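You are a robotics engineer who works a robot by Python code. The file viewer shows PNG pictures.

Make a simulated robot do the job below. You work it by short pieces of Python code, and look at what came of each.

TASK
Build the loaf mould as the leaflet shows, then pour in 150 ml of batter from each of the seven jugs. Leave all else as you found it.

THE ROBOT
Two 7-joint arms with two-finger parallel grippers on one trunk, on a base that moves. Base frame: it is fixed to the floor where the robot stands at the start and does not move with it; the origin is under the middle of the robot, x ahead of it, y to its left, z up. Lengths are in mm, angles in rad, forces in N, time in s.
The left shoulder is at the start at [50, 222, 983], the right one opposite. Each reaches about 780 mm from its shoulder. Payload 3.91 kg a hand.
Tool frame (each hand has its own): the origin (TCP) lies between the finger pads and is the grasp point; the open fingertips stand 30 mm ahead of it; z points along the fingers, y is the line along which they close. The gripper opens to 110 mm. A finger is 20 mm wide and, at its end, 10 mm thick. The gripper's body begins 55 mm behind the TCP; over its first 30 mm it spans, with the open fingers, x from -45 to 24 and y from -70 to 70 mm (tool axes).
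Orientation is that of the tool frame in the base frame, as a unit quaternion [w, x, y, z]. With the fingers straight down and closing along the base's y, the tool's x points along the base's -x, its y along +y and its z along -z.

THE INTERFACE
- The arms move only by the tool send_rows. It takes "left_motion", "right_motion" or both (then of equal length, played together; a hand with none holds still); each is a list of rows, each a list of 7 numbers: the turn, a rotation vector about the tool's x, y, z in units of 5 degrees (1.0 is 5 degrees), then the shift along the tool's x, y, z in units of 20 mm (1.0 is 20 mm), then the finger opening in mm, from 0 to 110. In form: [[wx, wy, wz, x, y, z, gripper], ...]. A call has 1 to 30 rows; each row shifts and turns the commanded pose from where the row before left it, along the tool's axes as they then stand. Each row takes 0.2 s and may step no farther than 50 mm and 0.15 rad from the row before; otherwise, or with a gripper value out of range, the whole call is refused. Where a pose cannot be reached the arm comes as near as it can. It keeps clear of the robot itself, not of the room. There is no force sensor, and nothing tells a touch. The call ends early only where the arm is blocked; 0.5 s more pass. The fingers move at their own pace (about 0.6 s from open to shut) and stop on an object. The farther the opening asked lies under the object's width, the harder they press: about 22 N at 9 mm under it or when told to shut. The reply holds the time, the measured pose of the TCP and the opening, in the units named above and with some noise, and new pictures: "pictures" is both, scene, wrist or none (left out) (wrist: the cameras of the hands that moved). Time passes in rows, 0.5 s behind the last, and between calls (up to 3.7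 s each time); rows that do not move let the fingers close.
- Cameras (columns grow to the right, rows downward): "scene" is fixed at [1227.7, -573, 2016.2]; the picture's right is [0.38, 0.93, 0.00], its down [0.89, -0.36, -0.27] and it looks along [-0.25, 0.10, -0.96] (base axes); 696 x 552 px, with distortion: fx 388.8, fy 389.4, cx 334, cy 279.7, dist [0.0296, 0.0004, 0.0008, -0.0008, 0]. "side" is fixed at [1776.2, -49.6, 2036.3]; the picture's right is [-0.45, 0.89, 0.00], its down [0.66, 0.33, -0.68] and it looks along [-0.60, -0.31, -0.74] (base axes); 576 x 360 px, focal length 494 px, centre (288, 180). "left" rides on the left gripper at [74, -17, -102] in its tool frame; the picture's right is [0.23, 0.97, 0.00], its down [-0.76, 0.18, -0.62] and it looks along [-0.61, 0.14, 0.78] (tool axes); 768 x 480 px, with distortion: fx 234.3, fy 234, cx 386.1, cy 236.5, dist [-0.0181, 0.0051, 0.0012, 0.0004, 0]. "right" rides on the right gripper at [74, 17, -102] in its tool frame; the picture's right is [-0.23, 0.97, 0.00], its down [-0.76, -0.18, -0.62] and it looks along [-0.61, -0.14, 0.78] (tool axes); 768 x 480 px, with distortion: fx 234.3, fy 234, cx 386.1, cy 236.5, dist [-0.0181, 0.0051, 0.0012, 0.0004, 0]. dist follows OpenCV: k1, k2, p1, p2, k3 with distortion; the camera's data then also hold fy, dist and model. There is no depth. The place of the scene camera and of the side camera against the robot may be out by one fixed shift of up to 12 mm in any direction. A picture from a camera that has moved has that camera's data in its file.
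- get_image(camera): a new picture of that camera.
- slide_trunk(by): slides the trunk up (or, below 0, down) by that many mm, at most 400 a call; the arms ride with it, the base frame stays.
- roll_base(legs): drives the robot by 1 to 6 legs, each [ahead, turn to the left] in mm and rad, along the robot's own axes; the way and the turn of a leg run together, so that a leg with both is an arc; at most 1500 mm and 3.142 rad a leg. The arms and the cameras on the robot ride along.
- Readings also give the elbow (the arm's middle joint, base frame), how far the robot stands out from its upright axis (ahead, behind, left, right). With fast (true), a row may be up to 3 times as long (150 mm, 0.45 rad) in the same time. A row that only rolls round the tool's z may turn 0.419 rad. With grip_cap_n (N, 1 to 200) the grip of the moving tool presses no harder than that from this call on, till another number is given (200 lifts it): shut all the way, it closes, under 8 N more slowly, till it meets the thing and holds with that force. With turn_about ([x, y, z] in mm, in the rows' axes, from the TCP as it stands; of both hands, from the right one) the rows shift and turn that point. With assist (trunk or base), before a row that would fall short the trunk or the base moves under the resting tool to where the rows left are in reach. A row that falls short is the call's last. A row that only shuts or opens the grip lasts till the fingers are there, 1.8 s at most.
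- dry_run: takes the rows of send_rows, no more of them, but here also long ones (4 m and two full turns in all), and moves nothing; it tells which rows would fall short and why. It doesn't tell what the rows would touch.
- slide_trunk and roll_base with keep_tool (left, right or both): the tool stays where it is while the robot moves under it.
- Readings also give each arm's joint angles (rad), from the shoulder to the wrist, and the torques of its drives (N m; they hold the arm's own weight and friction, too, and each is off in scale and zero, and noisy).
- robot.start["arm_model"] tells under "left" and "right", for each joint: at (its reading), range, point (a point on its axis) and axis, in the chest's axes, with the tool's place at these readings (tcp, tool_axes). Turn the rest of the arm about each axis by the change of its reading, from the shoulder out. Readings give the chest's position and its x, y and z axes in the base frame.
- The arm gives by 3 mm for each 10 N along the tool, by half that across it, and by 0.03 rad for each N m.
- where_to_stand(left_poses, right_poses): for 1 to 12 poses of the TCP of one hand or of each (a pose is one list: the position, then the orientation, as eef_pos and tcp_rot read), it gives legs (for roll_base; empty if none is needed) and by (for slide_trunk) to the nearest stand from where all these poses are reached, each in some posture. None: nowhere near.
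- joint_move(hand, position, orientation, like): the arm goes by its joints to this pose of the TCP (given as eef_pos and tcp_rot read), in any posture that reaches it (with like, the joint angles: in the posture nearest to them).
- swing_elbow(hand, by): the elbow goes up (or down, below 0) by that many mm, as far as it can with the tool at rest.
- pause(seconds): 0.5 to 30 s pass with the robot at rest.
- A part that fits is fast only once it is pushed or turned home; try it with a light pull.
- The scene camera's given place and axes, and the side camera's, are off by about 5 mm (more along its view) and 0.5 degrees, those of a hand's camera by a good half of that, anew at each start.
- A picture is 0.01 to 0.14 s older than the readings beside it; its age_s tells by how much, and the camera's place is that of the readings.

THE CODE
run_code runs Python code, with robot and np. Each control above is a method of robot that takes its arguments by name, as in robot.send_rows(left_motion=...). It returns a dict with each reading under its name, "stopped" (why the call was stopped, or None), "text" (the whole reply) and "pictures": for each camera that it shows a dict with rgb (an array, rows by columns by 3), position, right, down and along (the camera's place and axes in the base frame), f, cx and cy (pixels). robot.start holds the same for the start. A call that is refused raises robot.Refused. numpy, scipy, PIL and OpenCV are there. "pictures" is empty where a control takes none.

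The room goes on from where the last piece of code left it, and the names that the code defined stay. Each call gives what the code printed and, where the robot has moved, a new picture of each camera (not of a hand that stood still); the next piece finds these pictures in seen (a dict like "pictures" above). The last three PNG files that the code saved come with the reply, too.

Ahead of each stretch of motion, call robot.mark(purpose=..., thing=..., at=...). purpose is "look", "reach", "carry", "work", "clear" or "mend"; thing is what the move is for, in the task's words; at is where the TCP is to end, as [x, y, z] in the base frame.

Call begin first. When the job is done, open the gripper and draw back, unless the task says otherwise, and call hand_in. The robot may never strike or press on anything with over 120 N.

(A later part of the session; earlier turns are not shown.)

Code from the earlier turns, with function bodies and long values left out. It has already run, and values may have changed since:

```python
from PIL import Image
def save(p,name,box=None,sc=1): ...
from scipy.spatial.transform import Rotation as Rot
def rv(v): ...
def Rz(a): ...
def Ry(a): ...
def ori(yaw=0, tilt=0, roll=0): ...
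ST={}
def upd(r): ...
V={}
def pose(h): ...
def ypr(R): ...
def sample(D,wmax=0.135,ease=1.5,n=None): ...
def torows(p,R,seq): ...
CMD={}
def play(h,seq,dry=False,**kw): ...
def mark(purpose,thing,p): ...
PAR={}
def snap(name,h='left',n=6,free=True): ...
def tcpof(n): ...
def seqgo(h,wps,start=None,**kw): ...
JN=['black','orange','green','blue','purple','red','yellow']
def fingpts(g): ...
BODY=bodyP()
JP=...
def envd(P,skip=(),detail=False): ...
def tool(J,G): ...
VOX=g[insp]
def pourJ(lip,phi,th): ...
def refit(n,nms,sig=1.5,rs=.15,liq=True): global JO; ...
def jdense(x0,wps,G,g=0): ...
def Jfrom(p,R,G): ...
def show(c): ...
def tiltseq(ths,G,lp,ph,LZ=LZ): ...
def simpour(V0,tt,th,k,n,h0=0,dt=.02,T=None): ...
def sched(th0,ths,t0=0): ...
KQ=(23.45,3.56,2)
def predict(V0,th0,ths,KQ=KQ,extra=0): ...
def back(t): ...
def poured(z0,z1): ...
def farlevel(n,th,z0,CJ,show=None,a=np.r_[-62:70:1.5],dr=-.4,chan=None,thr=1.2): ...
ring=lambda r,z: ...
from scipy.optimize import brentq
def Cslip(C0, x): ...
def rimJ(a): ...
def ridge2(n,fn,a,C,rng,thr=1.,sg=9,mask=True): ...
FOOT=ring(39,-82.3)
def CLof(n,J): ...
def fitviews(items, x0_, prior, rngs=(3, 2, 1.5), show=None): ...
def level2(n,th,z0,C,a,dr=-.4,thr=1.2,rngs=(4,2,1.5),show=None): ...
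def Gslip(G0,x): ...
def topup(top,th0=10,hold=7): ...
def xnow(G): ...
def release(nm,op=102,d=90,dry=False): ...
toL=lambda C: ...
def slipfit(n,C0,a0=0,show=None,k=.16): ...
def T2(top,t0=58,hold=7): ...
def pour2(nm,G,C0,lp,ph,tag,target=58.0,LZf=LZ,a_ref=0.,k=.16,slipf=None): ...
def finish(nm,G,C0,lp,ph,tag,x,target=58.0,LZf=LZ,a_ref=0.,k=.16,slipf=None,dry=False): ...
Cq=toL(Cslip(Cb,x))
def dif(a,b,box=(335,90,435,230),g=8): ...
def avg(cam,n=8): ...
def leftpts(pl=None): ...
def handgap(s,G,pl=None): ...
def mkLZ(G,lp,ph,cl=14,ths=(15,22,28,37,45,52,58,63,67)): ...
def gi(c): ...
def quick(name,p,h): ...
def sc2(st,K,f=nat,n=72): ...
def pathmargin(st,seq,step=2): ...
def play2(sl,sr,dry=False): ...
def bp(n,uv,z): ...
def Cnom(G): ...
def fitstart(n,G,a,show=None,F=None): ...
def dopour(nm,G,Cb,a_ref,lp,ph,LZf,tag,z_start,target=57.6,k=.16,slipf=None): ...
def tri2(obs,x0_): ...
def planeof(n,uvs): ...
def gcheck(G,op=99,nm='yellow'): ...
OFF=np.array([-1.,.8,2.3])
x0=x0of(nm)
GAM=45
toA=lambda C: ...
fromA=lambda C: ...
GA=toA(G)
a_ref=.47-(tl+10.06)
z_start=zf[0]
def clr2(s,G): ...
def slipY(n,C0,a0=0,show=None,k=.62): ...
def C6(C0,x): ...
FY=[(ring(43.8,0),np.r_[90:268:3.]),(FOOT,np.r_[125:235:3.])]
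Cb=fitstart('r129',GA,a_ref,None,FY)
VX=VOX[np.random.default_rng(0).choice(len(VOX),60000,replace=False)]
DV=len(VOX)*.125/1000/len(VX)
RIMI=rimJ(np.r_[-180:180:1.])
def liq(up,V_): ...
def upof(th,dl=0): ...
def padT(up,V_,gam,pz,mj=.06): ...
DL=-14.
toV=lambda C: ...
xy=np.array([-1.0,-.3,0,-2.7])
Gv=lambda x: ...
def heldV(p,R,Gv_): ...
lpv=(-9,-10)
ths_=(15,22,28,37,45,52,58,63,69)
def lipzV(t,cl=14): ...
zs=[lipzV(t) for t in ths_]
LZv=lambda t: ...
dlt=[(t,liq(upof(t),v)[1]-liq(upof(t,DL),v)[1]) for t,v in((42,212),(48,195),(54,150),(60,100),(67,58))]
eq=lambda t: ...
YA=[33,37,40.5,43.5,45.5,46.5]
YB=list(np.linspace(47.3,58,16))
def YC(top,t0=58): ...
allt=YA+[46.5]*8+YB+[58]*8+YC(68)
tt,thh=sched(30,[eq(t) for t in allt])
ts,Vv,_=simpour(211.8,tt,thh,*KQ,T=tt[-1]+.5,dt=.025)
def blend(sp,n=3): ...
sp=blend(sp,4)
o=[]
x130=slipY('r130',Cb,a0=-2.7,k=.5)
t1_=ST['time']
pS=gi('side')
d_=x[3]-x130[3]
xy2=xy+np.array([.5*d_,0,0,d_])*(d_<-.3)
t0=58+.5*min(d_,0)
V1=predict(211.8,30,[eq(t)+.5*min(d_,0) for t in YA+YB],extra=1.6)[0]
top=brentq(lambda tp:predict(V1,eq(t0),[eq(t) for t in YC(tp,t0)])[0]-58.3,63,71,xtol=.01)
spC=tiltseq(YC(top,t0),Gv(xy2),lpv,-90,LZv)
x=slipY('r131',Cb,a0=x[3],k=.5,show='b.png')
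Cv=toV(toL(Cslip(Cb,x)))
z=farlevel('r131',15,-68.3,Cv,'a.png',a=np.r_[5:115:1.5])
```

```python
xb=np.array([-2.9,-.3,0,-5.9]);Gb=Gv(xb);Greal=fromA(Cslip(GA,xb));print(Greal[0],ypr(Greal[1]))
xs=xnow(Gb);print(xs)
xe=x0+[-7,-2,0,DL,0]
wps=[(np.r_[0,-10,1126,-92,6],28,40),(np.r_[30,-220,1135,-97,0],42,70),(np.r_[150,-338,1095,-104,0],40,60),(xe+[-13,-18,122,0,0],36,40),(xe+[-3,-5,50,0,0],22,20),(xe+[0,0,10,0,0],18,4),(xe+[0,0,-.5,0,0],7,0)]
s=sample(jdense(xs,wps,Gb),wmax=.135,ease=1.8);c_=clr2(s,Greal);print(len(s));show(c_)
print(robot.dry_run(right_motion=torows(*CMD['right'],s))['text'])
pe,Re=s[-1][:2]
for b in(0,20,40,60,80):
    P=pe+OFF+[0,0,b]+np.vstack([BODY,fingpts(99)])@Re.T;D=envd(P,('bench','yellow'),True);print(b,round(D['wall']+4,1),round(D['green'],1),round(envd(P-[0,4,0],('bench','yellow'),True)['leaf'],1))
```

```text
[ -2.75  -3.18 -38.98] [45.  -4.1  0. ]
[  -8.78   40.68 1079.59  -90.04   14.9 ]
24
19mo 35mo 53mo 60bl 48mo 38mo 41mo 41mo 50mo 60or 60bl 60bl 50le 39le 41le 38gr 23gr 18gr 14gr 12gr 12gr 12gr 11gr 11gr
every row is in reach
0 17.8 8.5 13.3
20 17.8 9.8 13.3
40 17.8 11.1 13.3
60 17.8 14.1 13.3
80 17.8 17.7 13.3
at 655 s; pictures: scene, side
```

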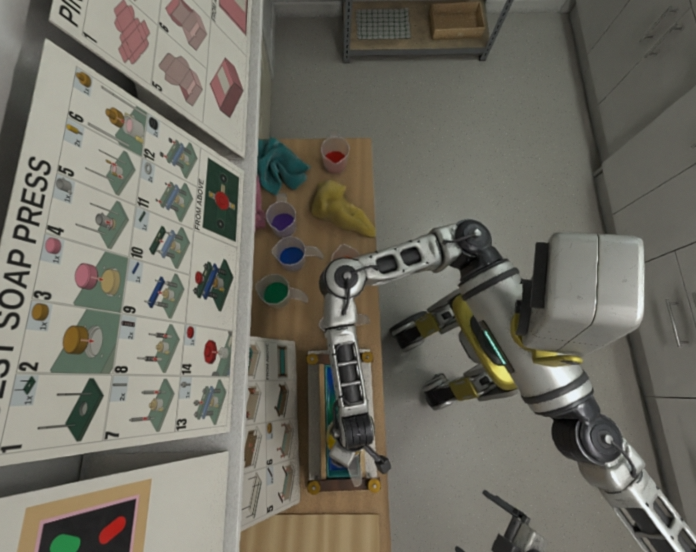

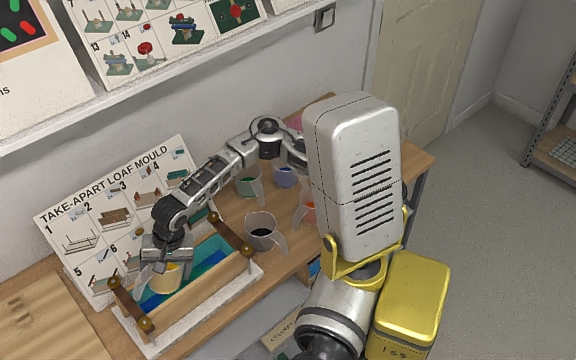

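```python
xe=x0+[-3,-1,0,DL,0]
wps=[(np.r_[0,-10,1126,-92,6],28,40),(np.r_[30,-220,1135,-97,0],42,70),(np.r_[150,-338,1095,-104,0],40,60),(xe+[-15,-18,122,0,0],36,40),(xe+[-3,-5,50,0,0],22,20),(xe+[0,0,10,0,0],18,4),(xe+[0,0,-.5,0,0],7,0)]
s=sample(jdense(xs,wps,Gb),wmax=.135,ease=1.8);show(clr2(s,Greal))
mark('carry','yellow jug',s[-1][0]);play('right',s)
snap('r132','right',10,free=False)
x=slipY('r132',Cb,a0=-5.9,k=.5,show='b.png');Cq=toL(Cslip(Cb,x))
z=farlevel('r132',0,-69,Cq,'a.png',a=np.r_[-50:70:1.5]);print(poured(-38.8,z),poured(-38.8,z-(z_start+38.5)),level2('r132',0,z,Cq,np.r_[125:200:1.5],thr=.6))
```

```text
19mo 35mo 53mo 60bl 47mo 38mo 41mo 41mo 51mo 60or 60bl 60bl 49le 39le 40le 38gr 25gr 20gr 17gr 16gr 13le 12le 12le 12le
!! time: 660.0
left_eef_pos: [1591.4, -401.3, 1135.1]
left_tcp_rot: [0.076, 0.924, 0.282, -0.248]
left_gripper_width: 109.6
left_joint angles: [1.681, 1.737, -1.269, 2.3, 2.059, -1.405, -0.426]
left_joint torques: [4.28, -1.0, 5.25, -0.98, 0.31, 0.4, -0.03]
left_elbow: [1796.1, -106.5, 1207.9]
right_eef_pos: [892.0, -749.7, 911.8]
right_tcp_rot: [0.007, 0.979, 0.199, -0.036]
right_gripper_width: 88.1
right_joint angles: [1.414, 0.456, -1.77, 0.264, 1.73, -1.325, 1.052]
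right_joint torques: [17.57, 0.79, 1.73, -0.31, -0.12, 0.08, 0.1]
right_elbow: [963.2, -463.3, 1156.3]
right hand out of reach, approached as far as the arm can: row 23 (row 23: the arm is stretched; short by 6.0 mm and 0.0 rad)
right joints allow a turn about the tool's z of: [1.92, -4.014]
trunk travel left (down, up): [-445.0, 37.0]
robot x, y, heading: [1275.8, -122.4, -1.5]
stands out: [660.0, 293.0, 582.0, 468.0]
chest position: [1274.4, -121.4, 1202.6]
chest axes: [[0.0687, -0.9976, 0.0], [0.9976, 0.0687, 0.0002], [-0.0002, -0.0001, 1.0]]
right pos [ 299.3 -325.8  911.8] ypr [-46.55  -4.2   -0.04] grip 88.1 q [1.41, 0.46, -1.77, 0.26, 1.73, -1.32, 1.05] trq [17.57, 0.79, 1.73, -0.31, -0.12, 0.08, 0.1]
   err [ 0.68 -0.82  7.28] roterr [-0.1  -0.05  0.24] chest [-423.  -187.2 1202.6]
Traceback (most recent call last):
  File "code246", line 4, in <module>
    mark('carry','yellow jug',s[-1][0]);play('right',s)
                                        ~~~~^^^^^^^^^^^
  File "code12", line 51, in play
    if r['stopped'] or 'short' in r['text']: print('!!',r['text']);report(h);raise RuntimeError('stopped')
                                                                             ^^^^^^^^^^^^^^^^^^^^^^^^^^^^^
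RuntimeError: stopped
at 660 s; pictures: scene, right, side
```

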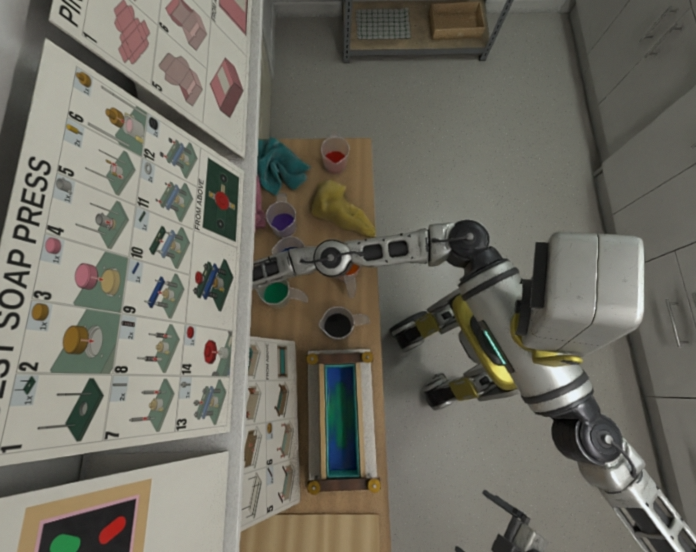

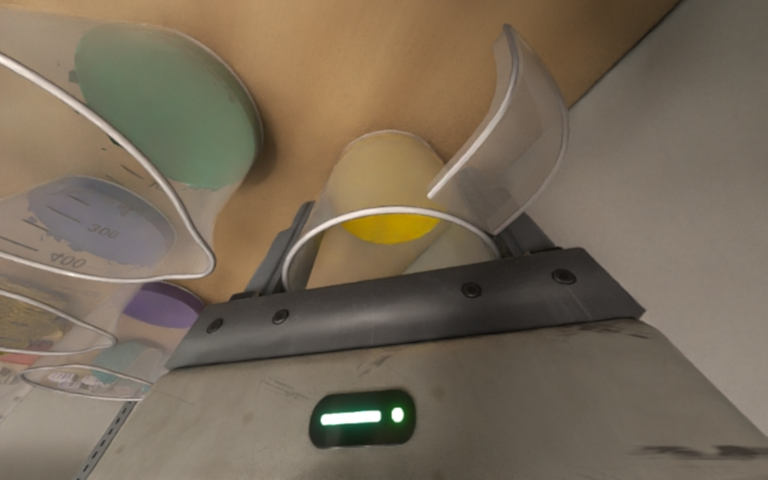

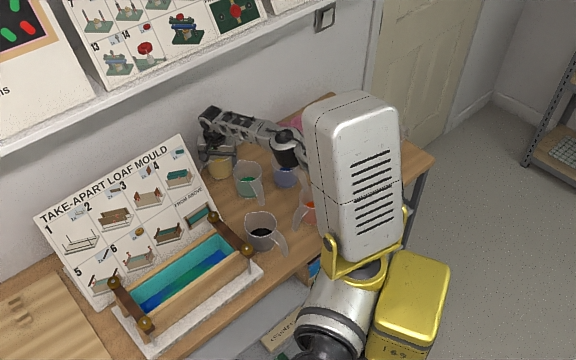

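```python
print([x[0].round(1) for x in s[-3:]])
print(robot.dry_run(right_motion=[[0,0,0,0,0,0,0]])['text'])
pm,Rm=pose('right')
for d in([0,0,-3],[0,0,-7],[-5,0,-7],[-7,0,-7.5]): print(d,robot.dry_run(right_motion=torows(pm,Rm,[(pm+d,Rm,0)]))['text'][:200])
snap('r132','right',8,free=False);CMD['right']=(pm,Rm);refit('r132',['green'],sig=2.5,liq=False);print(tcpof('r132')[0],tcpof('r129')[0])
```

```text
[array([ 298.6, -325. ,  912.4]), array([ 298.6, -325. ,  906.5]), array([ 298.6, -325. ,  904.5])]
every row is in reach
[0, 0, -3] every row is in reach
[0, 0, -7] every row is in reach
[-5, 0, -7] every row is in reach
[-7, 0, -7.5] every row is in reach
r132 read-cmd [ 0.68 -0.82  7.28] cam-cmd [-1.15  0.22  7.55] rot [-0.12 -0.14  0.23]
r132 tcp-cmd [-2.56  3.28  2.69] [-0.07 -0.09 -0.02]
[ 296.74 -322.49  914.49] [ 304.21 -325.88  905.15]
at 660 s; pictures: scene, side
```

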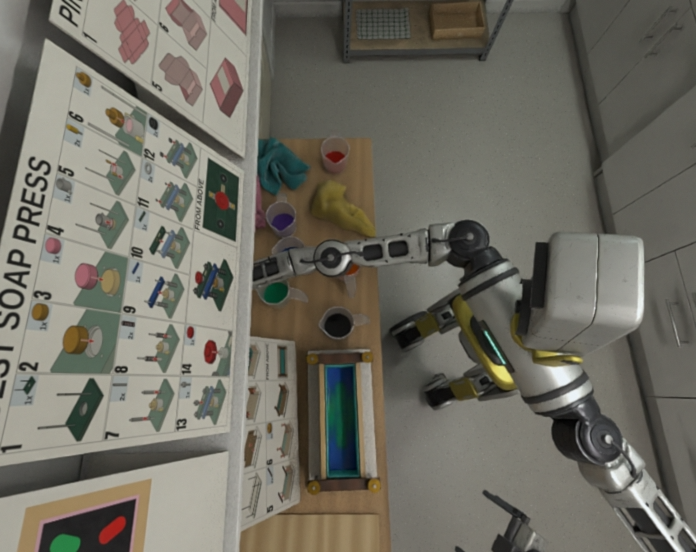

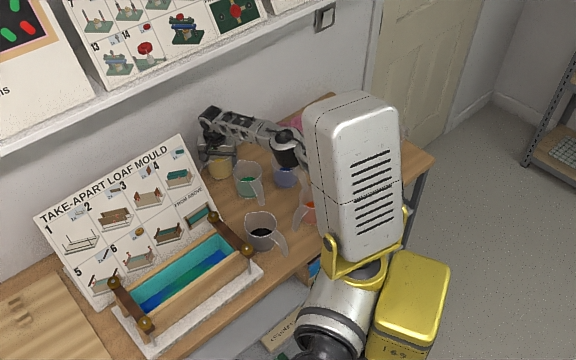

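```python
mark('carry','yellow jug',pm+[-3,0,-7])
play('right',[(pm+[-3,0,-3.2],Rm,0)])
zn=pose('right')[0][2];print(zn)
if zn>906:
    p_,R_=CMD['right'];play('right',[(p_+[0,0,904.7-zn],R_,0)])
snap('r133','right',10,free=False)
x=slipY('r133',Cb,a0=-5.9,k=.5,show='b.png');Cq=toL(Cslip(Cb,x))
z=farlevel('r133',0,-69,Cq,'a.png',a=np.r_[-50:70:1.5]);print(poured(-38.8,z),poured(-38.8,z-(z_start+38.5)),level2('r133',0,z,Cq,np.r_[125:200:1.5],thr=.6))
```

```text
right pos [ 295.2 -325.   909.1] ypr [-46.56  -4.34   0.05] grip 88.1 q [1.42, 0.5, -1.78, 0.37, 1.72, -1.31, 1.11] trq [17.32, 0.65, 2.32, -0.35, -0.08, 0.04, 0.07]
   err [-1.14  0.8   0.5 ] roterr [-0.04 -0.16  0.  ] chest [-423.1 -187.  1202.6]
909.1
right pos [ 295.  -324.3  905.7] ypr [-46.44  -4.29  -0.18] grip 88.1 q [1.41, 0.49, -1.77, 0.34, 1.72, -1.31, 1.09] trq [15.87, -0.27, 1.62, -0.52, 0.08, 0.01, 0.01]
   err [-1.29  1.49  1.5 ] roterr [-0.16  0.04  0.11] chest [-423.5 -186.9 1202.6]
r133 read-cmd [-1.29  1.49  1.5 ] cam-cmd [-2.52  1.49  2.19] rot [-0.09 -0.09  0.09]
['r133'] [-0.27 -0.67 -1.21 -6.22] med 0.17 [45, 27]
r133 level on axis -70.16 n 77 med 0.20
155.9607161130448 157.67166505340535 (np.float64(-78.92), 45)
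at 661 s; pictures: scene, right, side, b.png, a.png
```

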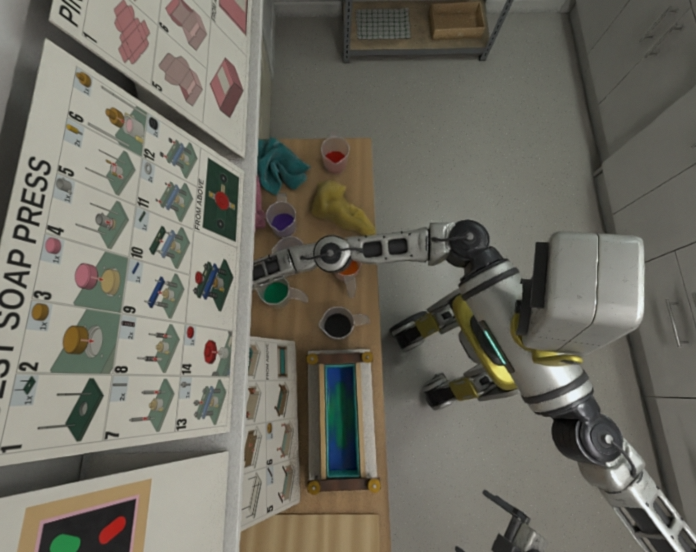

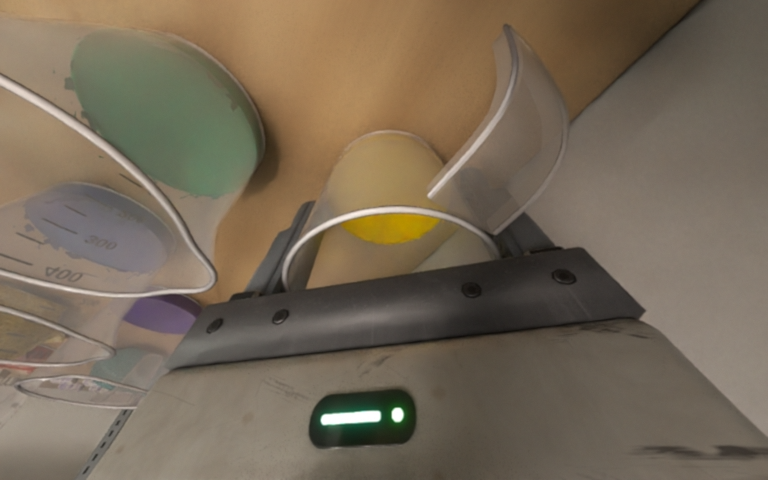

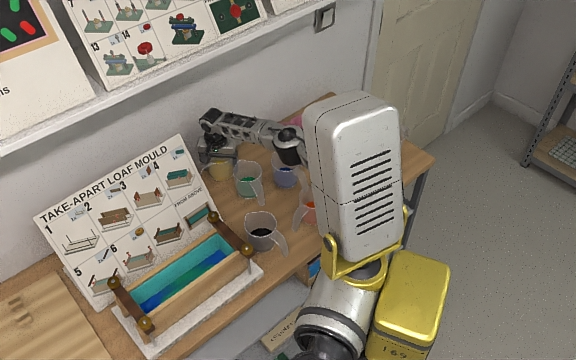

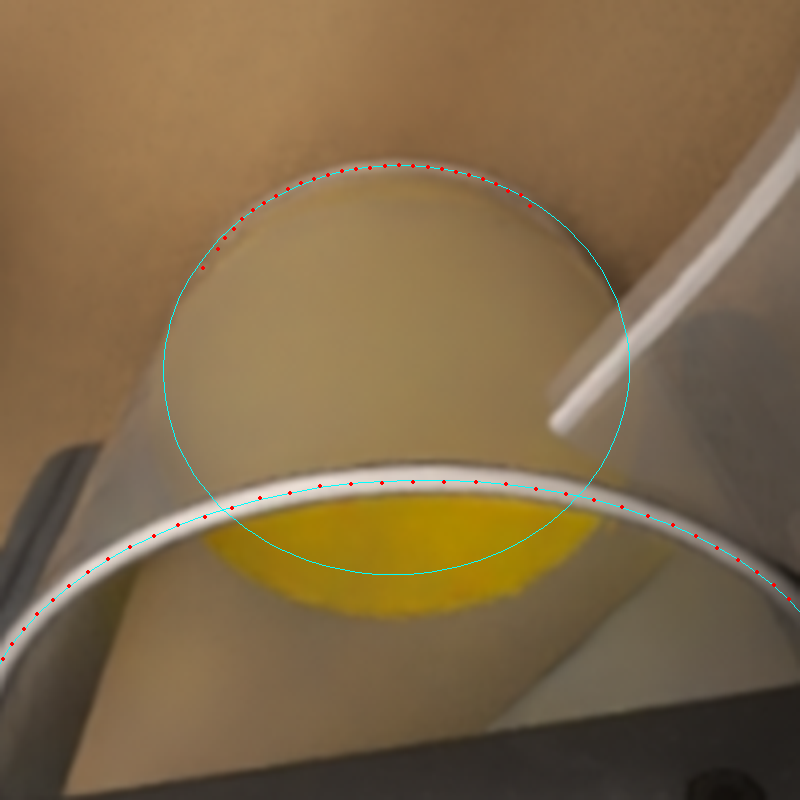

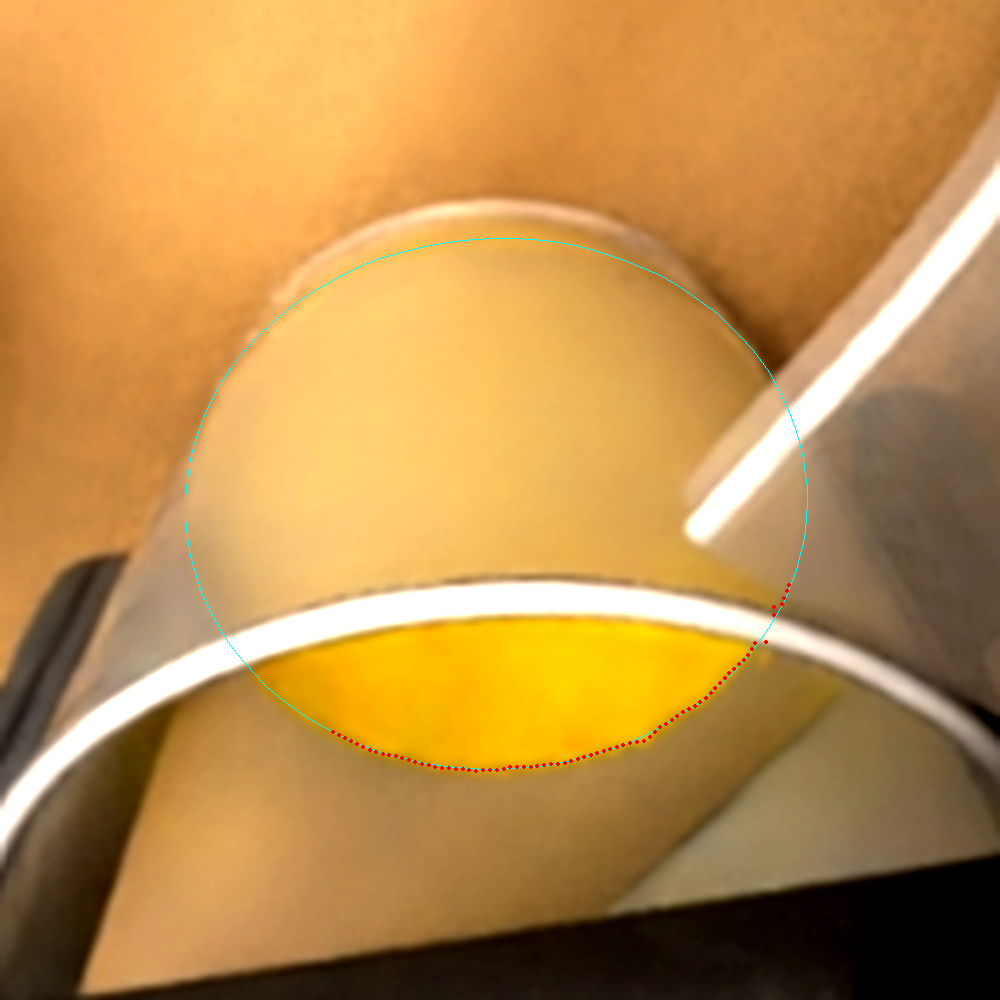

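```python
x9=slipY('r129',Cb,k=.5);z9=level2('r129',0,-38.5,toL(Cslip(Cb,x9)),np.r_[-50:70:1.5])[0];print('same fit at the start',z9,poured(-38.8,z-(z9+38.5)))
p0,R0=CMD['right']
s=[(p0,R0,99)]*2+seqgo('right',[(p0+[0,0,88],R0,99,22,14),(p0+[-60,-25,150],None,104,34,50),(np.r_[-20,-400,1130.],ori(-20,10),110,40,0)],start=(p0,R0,99),ease=1.5)
PAR['j_yellow'][:2]+=[-6.5,0]
def fclr2(s):
    o=[]
    for x in s:
        P=x[0]+OFF+np.vstack([BODY,fingpts(x[2])])@x[1].T;D=envd(P,('bench',),True);D['wall']+=4;D['leaf']=envd(P-[0,4,0],('bench',),True)['leaf'];k=min(D,key=D.get);o.append((D[k],k))
    return o
show(fclr2(s));txt=robot.dry_run(right_motion=torows(*CMD['right'],s))['text'];print(txt)
if 'every row' in txt:
    mark('clear','yellow jug',s[-1][0]);play('right',s)
    snap('r134','right',10,free=False)
```

```text
['r129'] [ 1.24 -0.85 -1.96 -0.62] med 0.16 [41, 32]
same fit at the start -39.96 149.0036707847507
4ye 4ye 4ye 4ye 4ye 4ye 16le 28le 53le 60bl 60bl 52sh 42sh 57sh 60bl 60bl 60bl
every row is in reach
right pos [ -20.4 -399.1 1129.4] ypr [-20.32  -9.85   0.03] grip 109.1 q [2.12, 1.6, -1.62, 2.35, 1.74, -1.93, 1.54] trq [4.04, -5.39, 4.24, -1.24, -0.06, -0.1, 0.0]
   err [-0.36  0.94 -0.6 ] roterr [ 0.08  0.13 -0.31] chest [-423.2 -187.  1202.7]
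r134 read-cmd [-0.36  0.94 -0.6 ] cam-cmd [-0.62  1.69 -0.93] rot [ 0.07  0.03 -0.32]
at 665 s; pictures: scene, right, side
```

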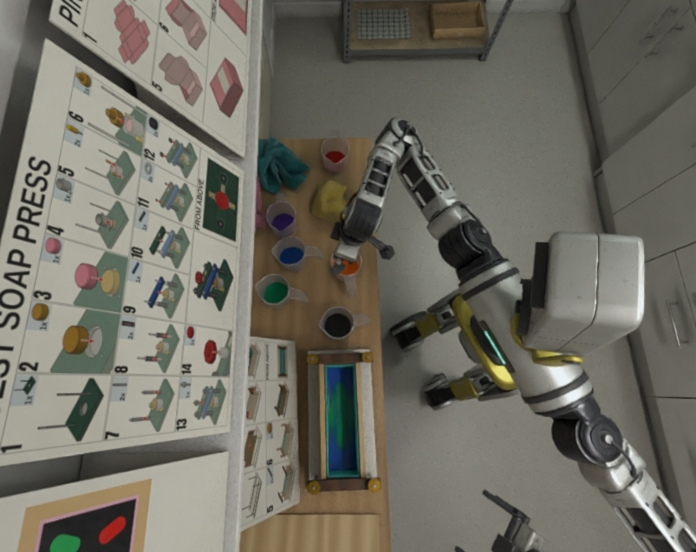

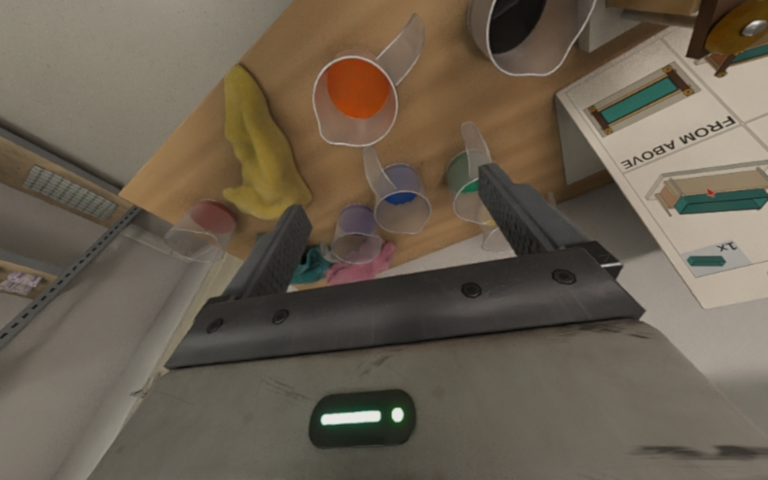

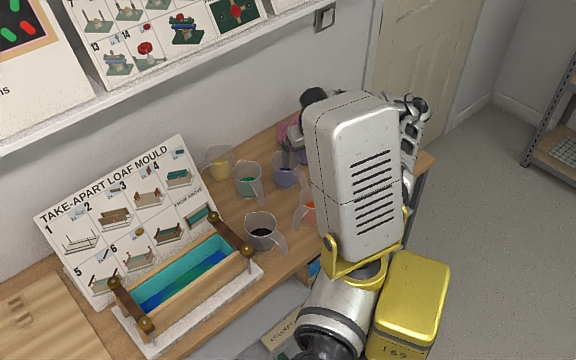

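```python
upd(robot.pause(seconds=10))
A=avg('scene',8).astype('u1');S0=robot.start['pictures']['scene']['rgb']
M=Image.new('RGB',(1440,1680))
for i,a in enumerate((S0,A)): M.paste(Image.fromarray((255*(a/255)**.75).astype('u1')).crop((235,130,415,550)).resize((720,1680),Image.LANCZOS),(720*i,0))
M.save('a.png')
A=avg('side',8).astype('u1');S0=robot.start['pictures']['side']['rgb']
M=Image.new('RGB',(1320,1620))
for i,a in enumerate((S0,A)): M.paste(Image.fromarray(a).crop((10,90,450,360)).resize((1320,810),Image.LANCZOS),(0,810*i))
M.save('b.png')
snap('l135','left',8,free=False);save(V['l135'],'c.png',(120,0,620,290),3)
print(ST['left_gripper_width'],ST['right_gripper_width'])
```

```text
l135 read-cmd [-0.22  0.02  0.  ] cam-cmd [ 1.12 -0.32  1.36] rot [ 0.    0.16 -0.06]
109.6 109.1
at 675 s; pictures: scene, side, a.png, b.png, c.png
```

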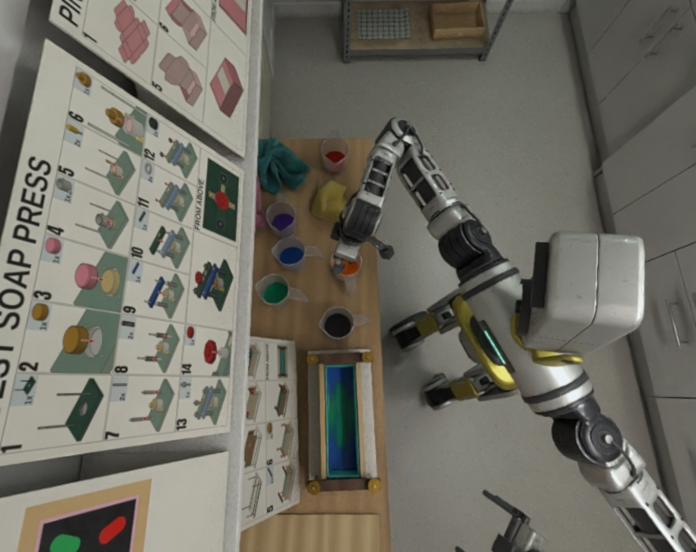

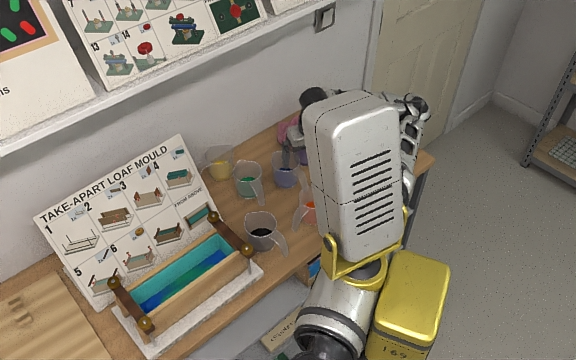

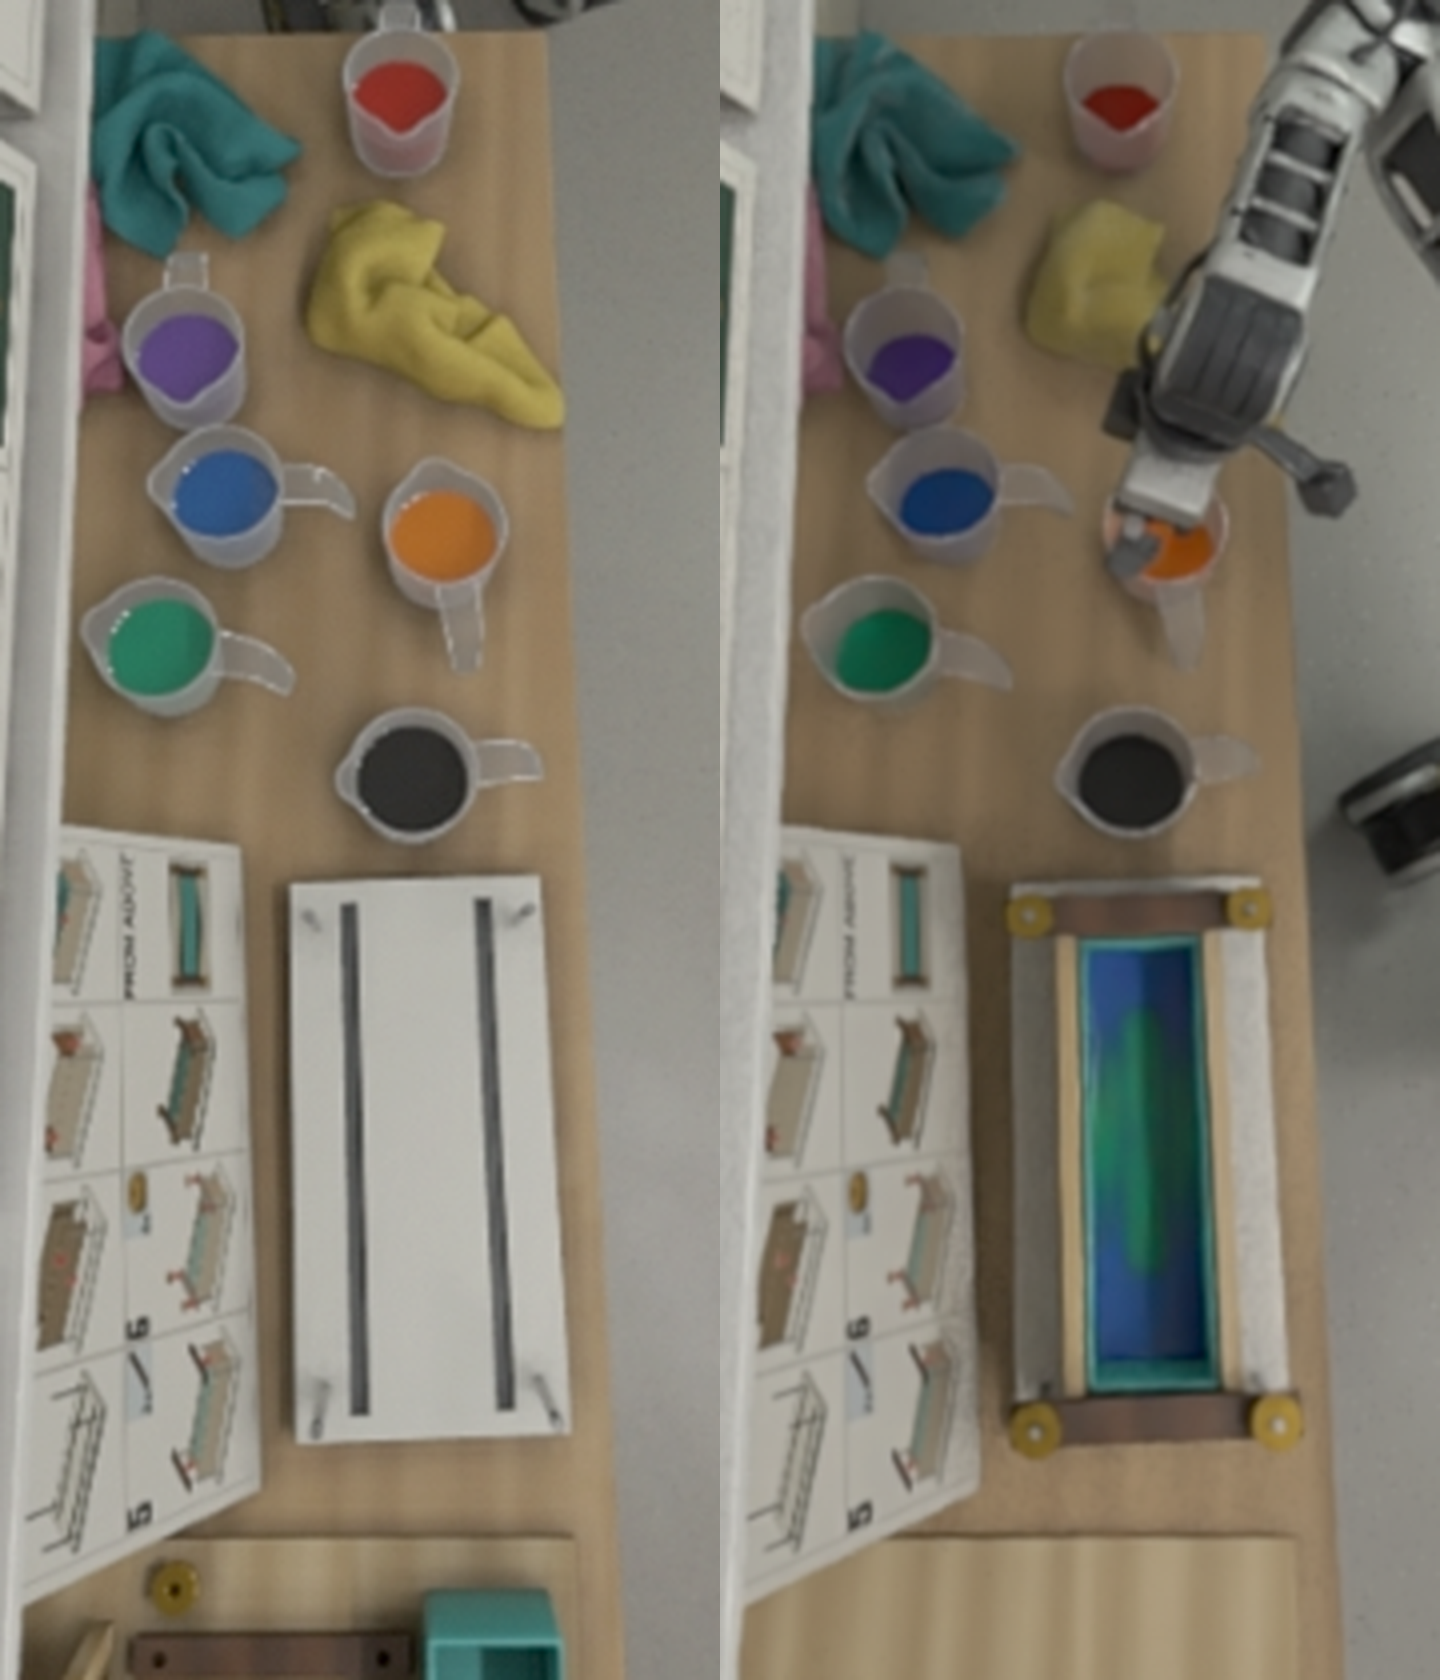

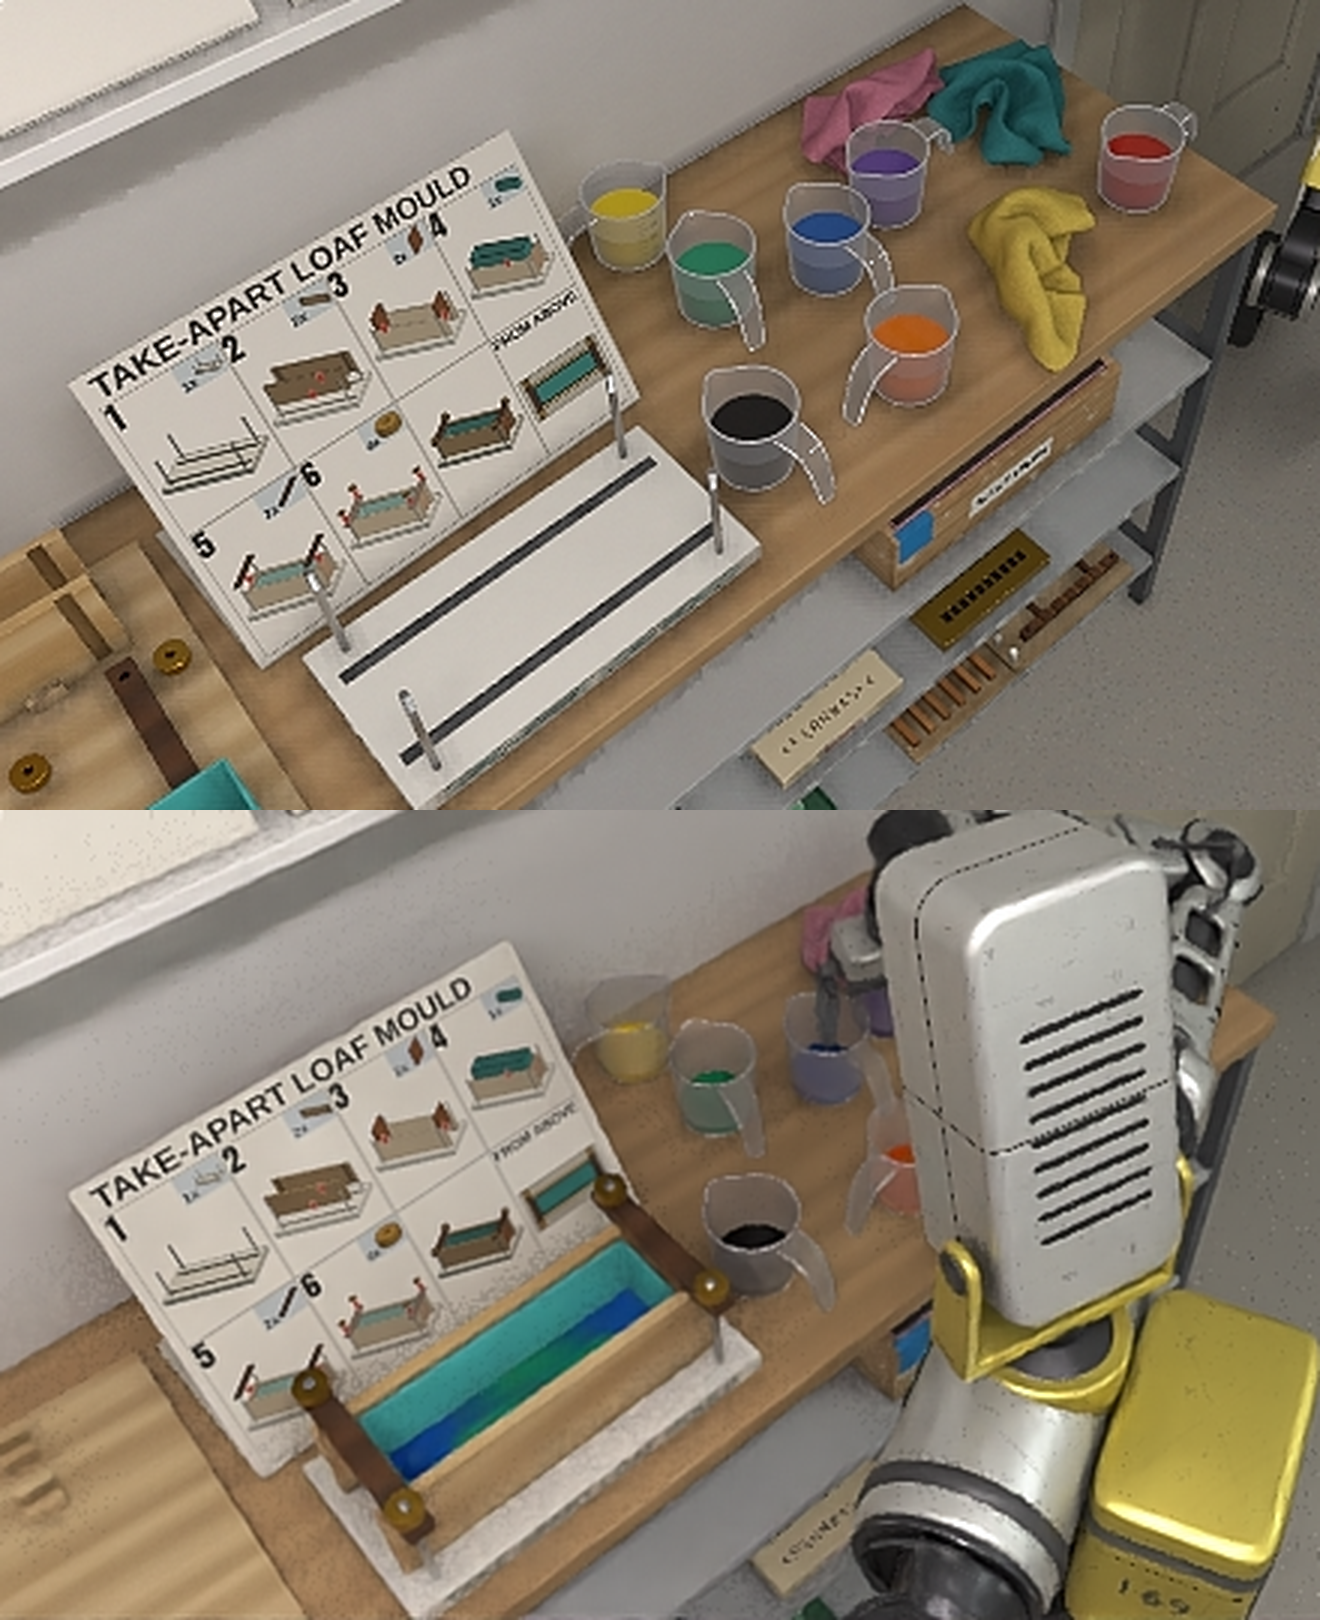

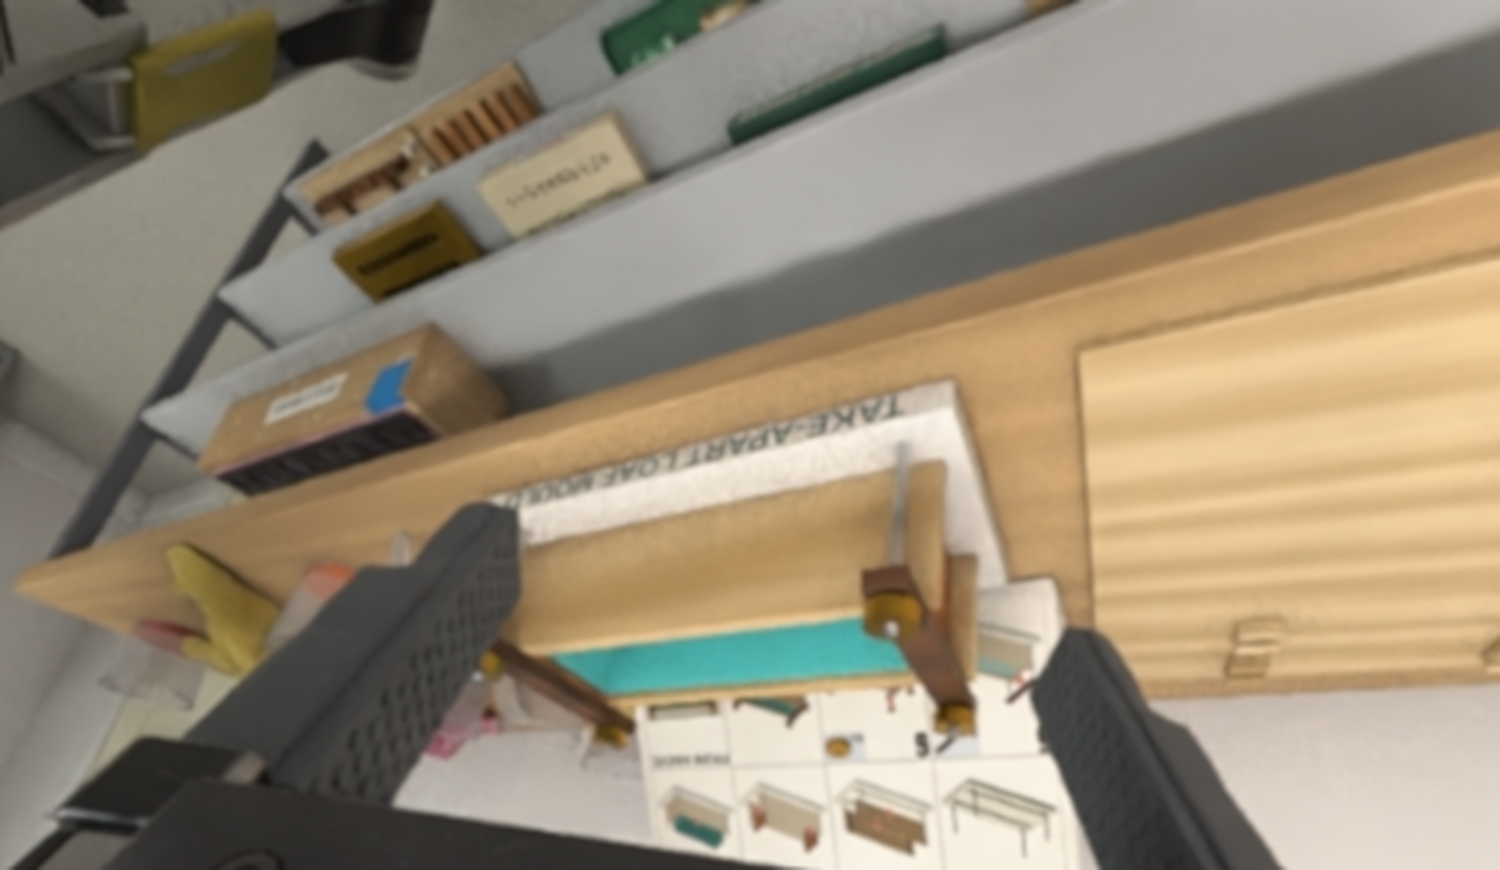

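Request:
hand_in()

```text
Handed in.
```

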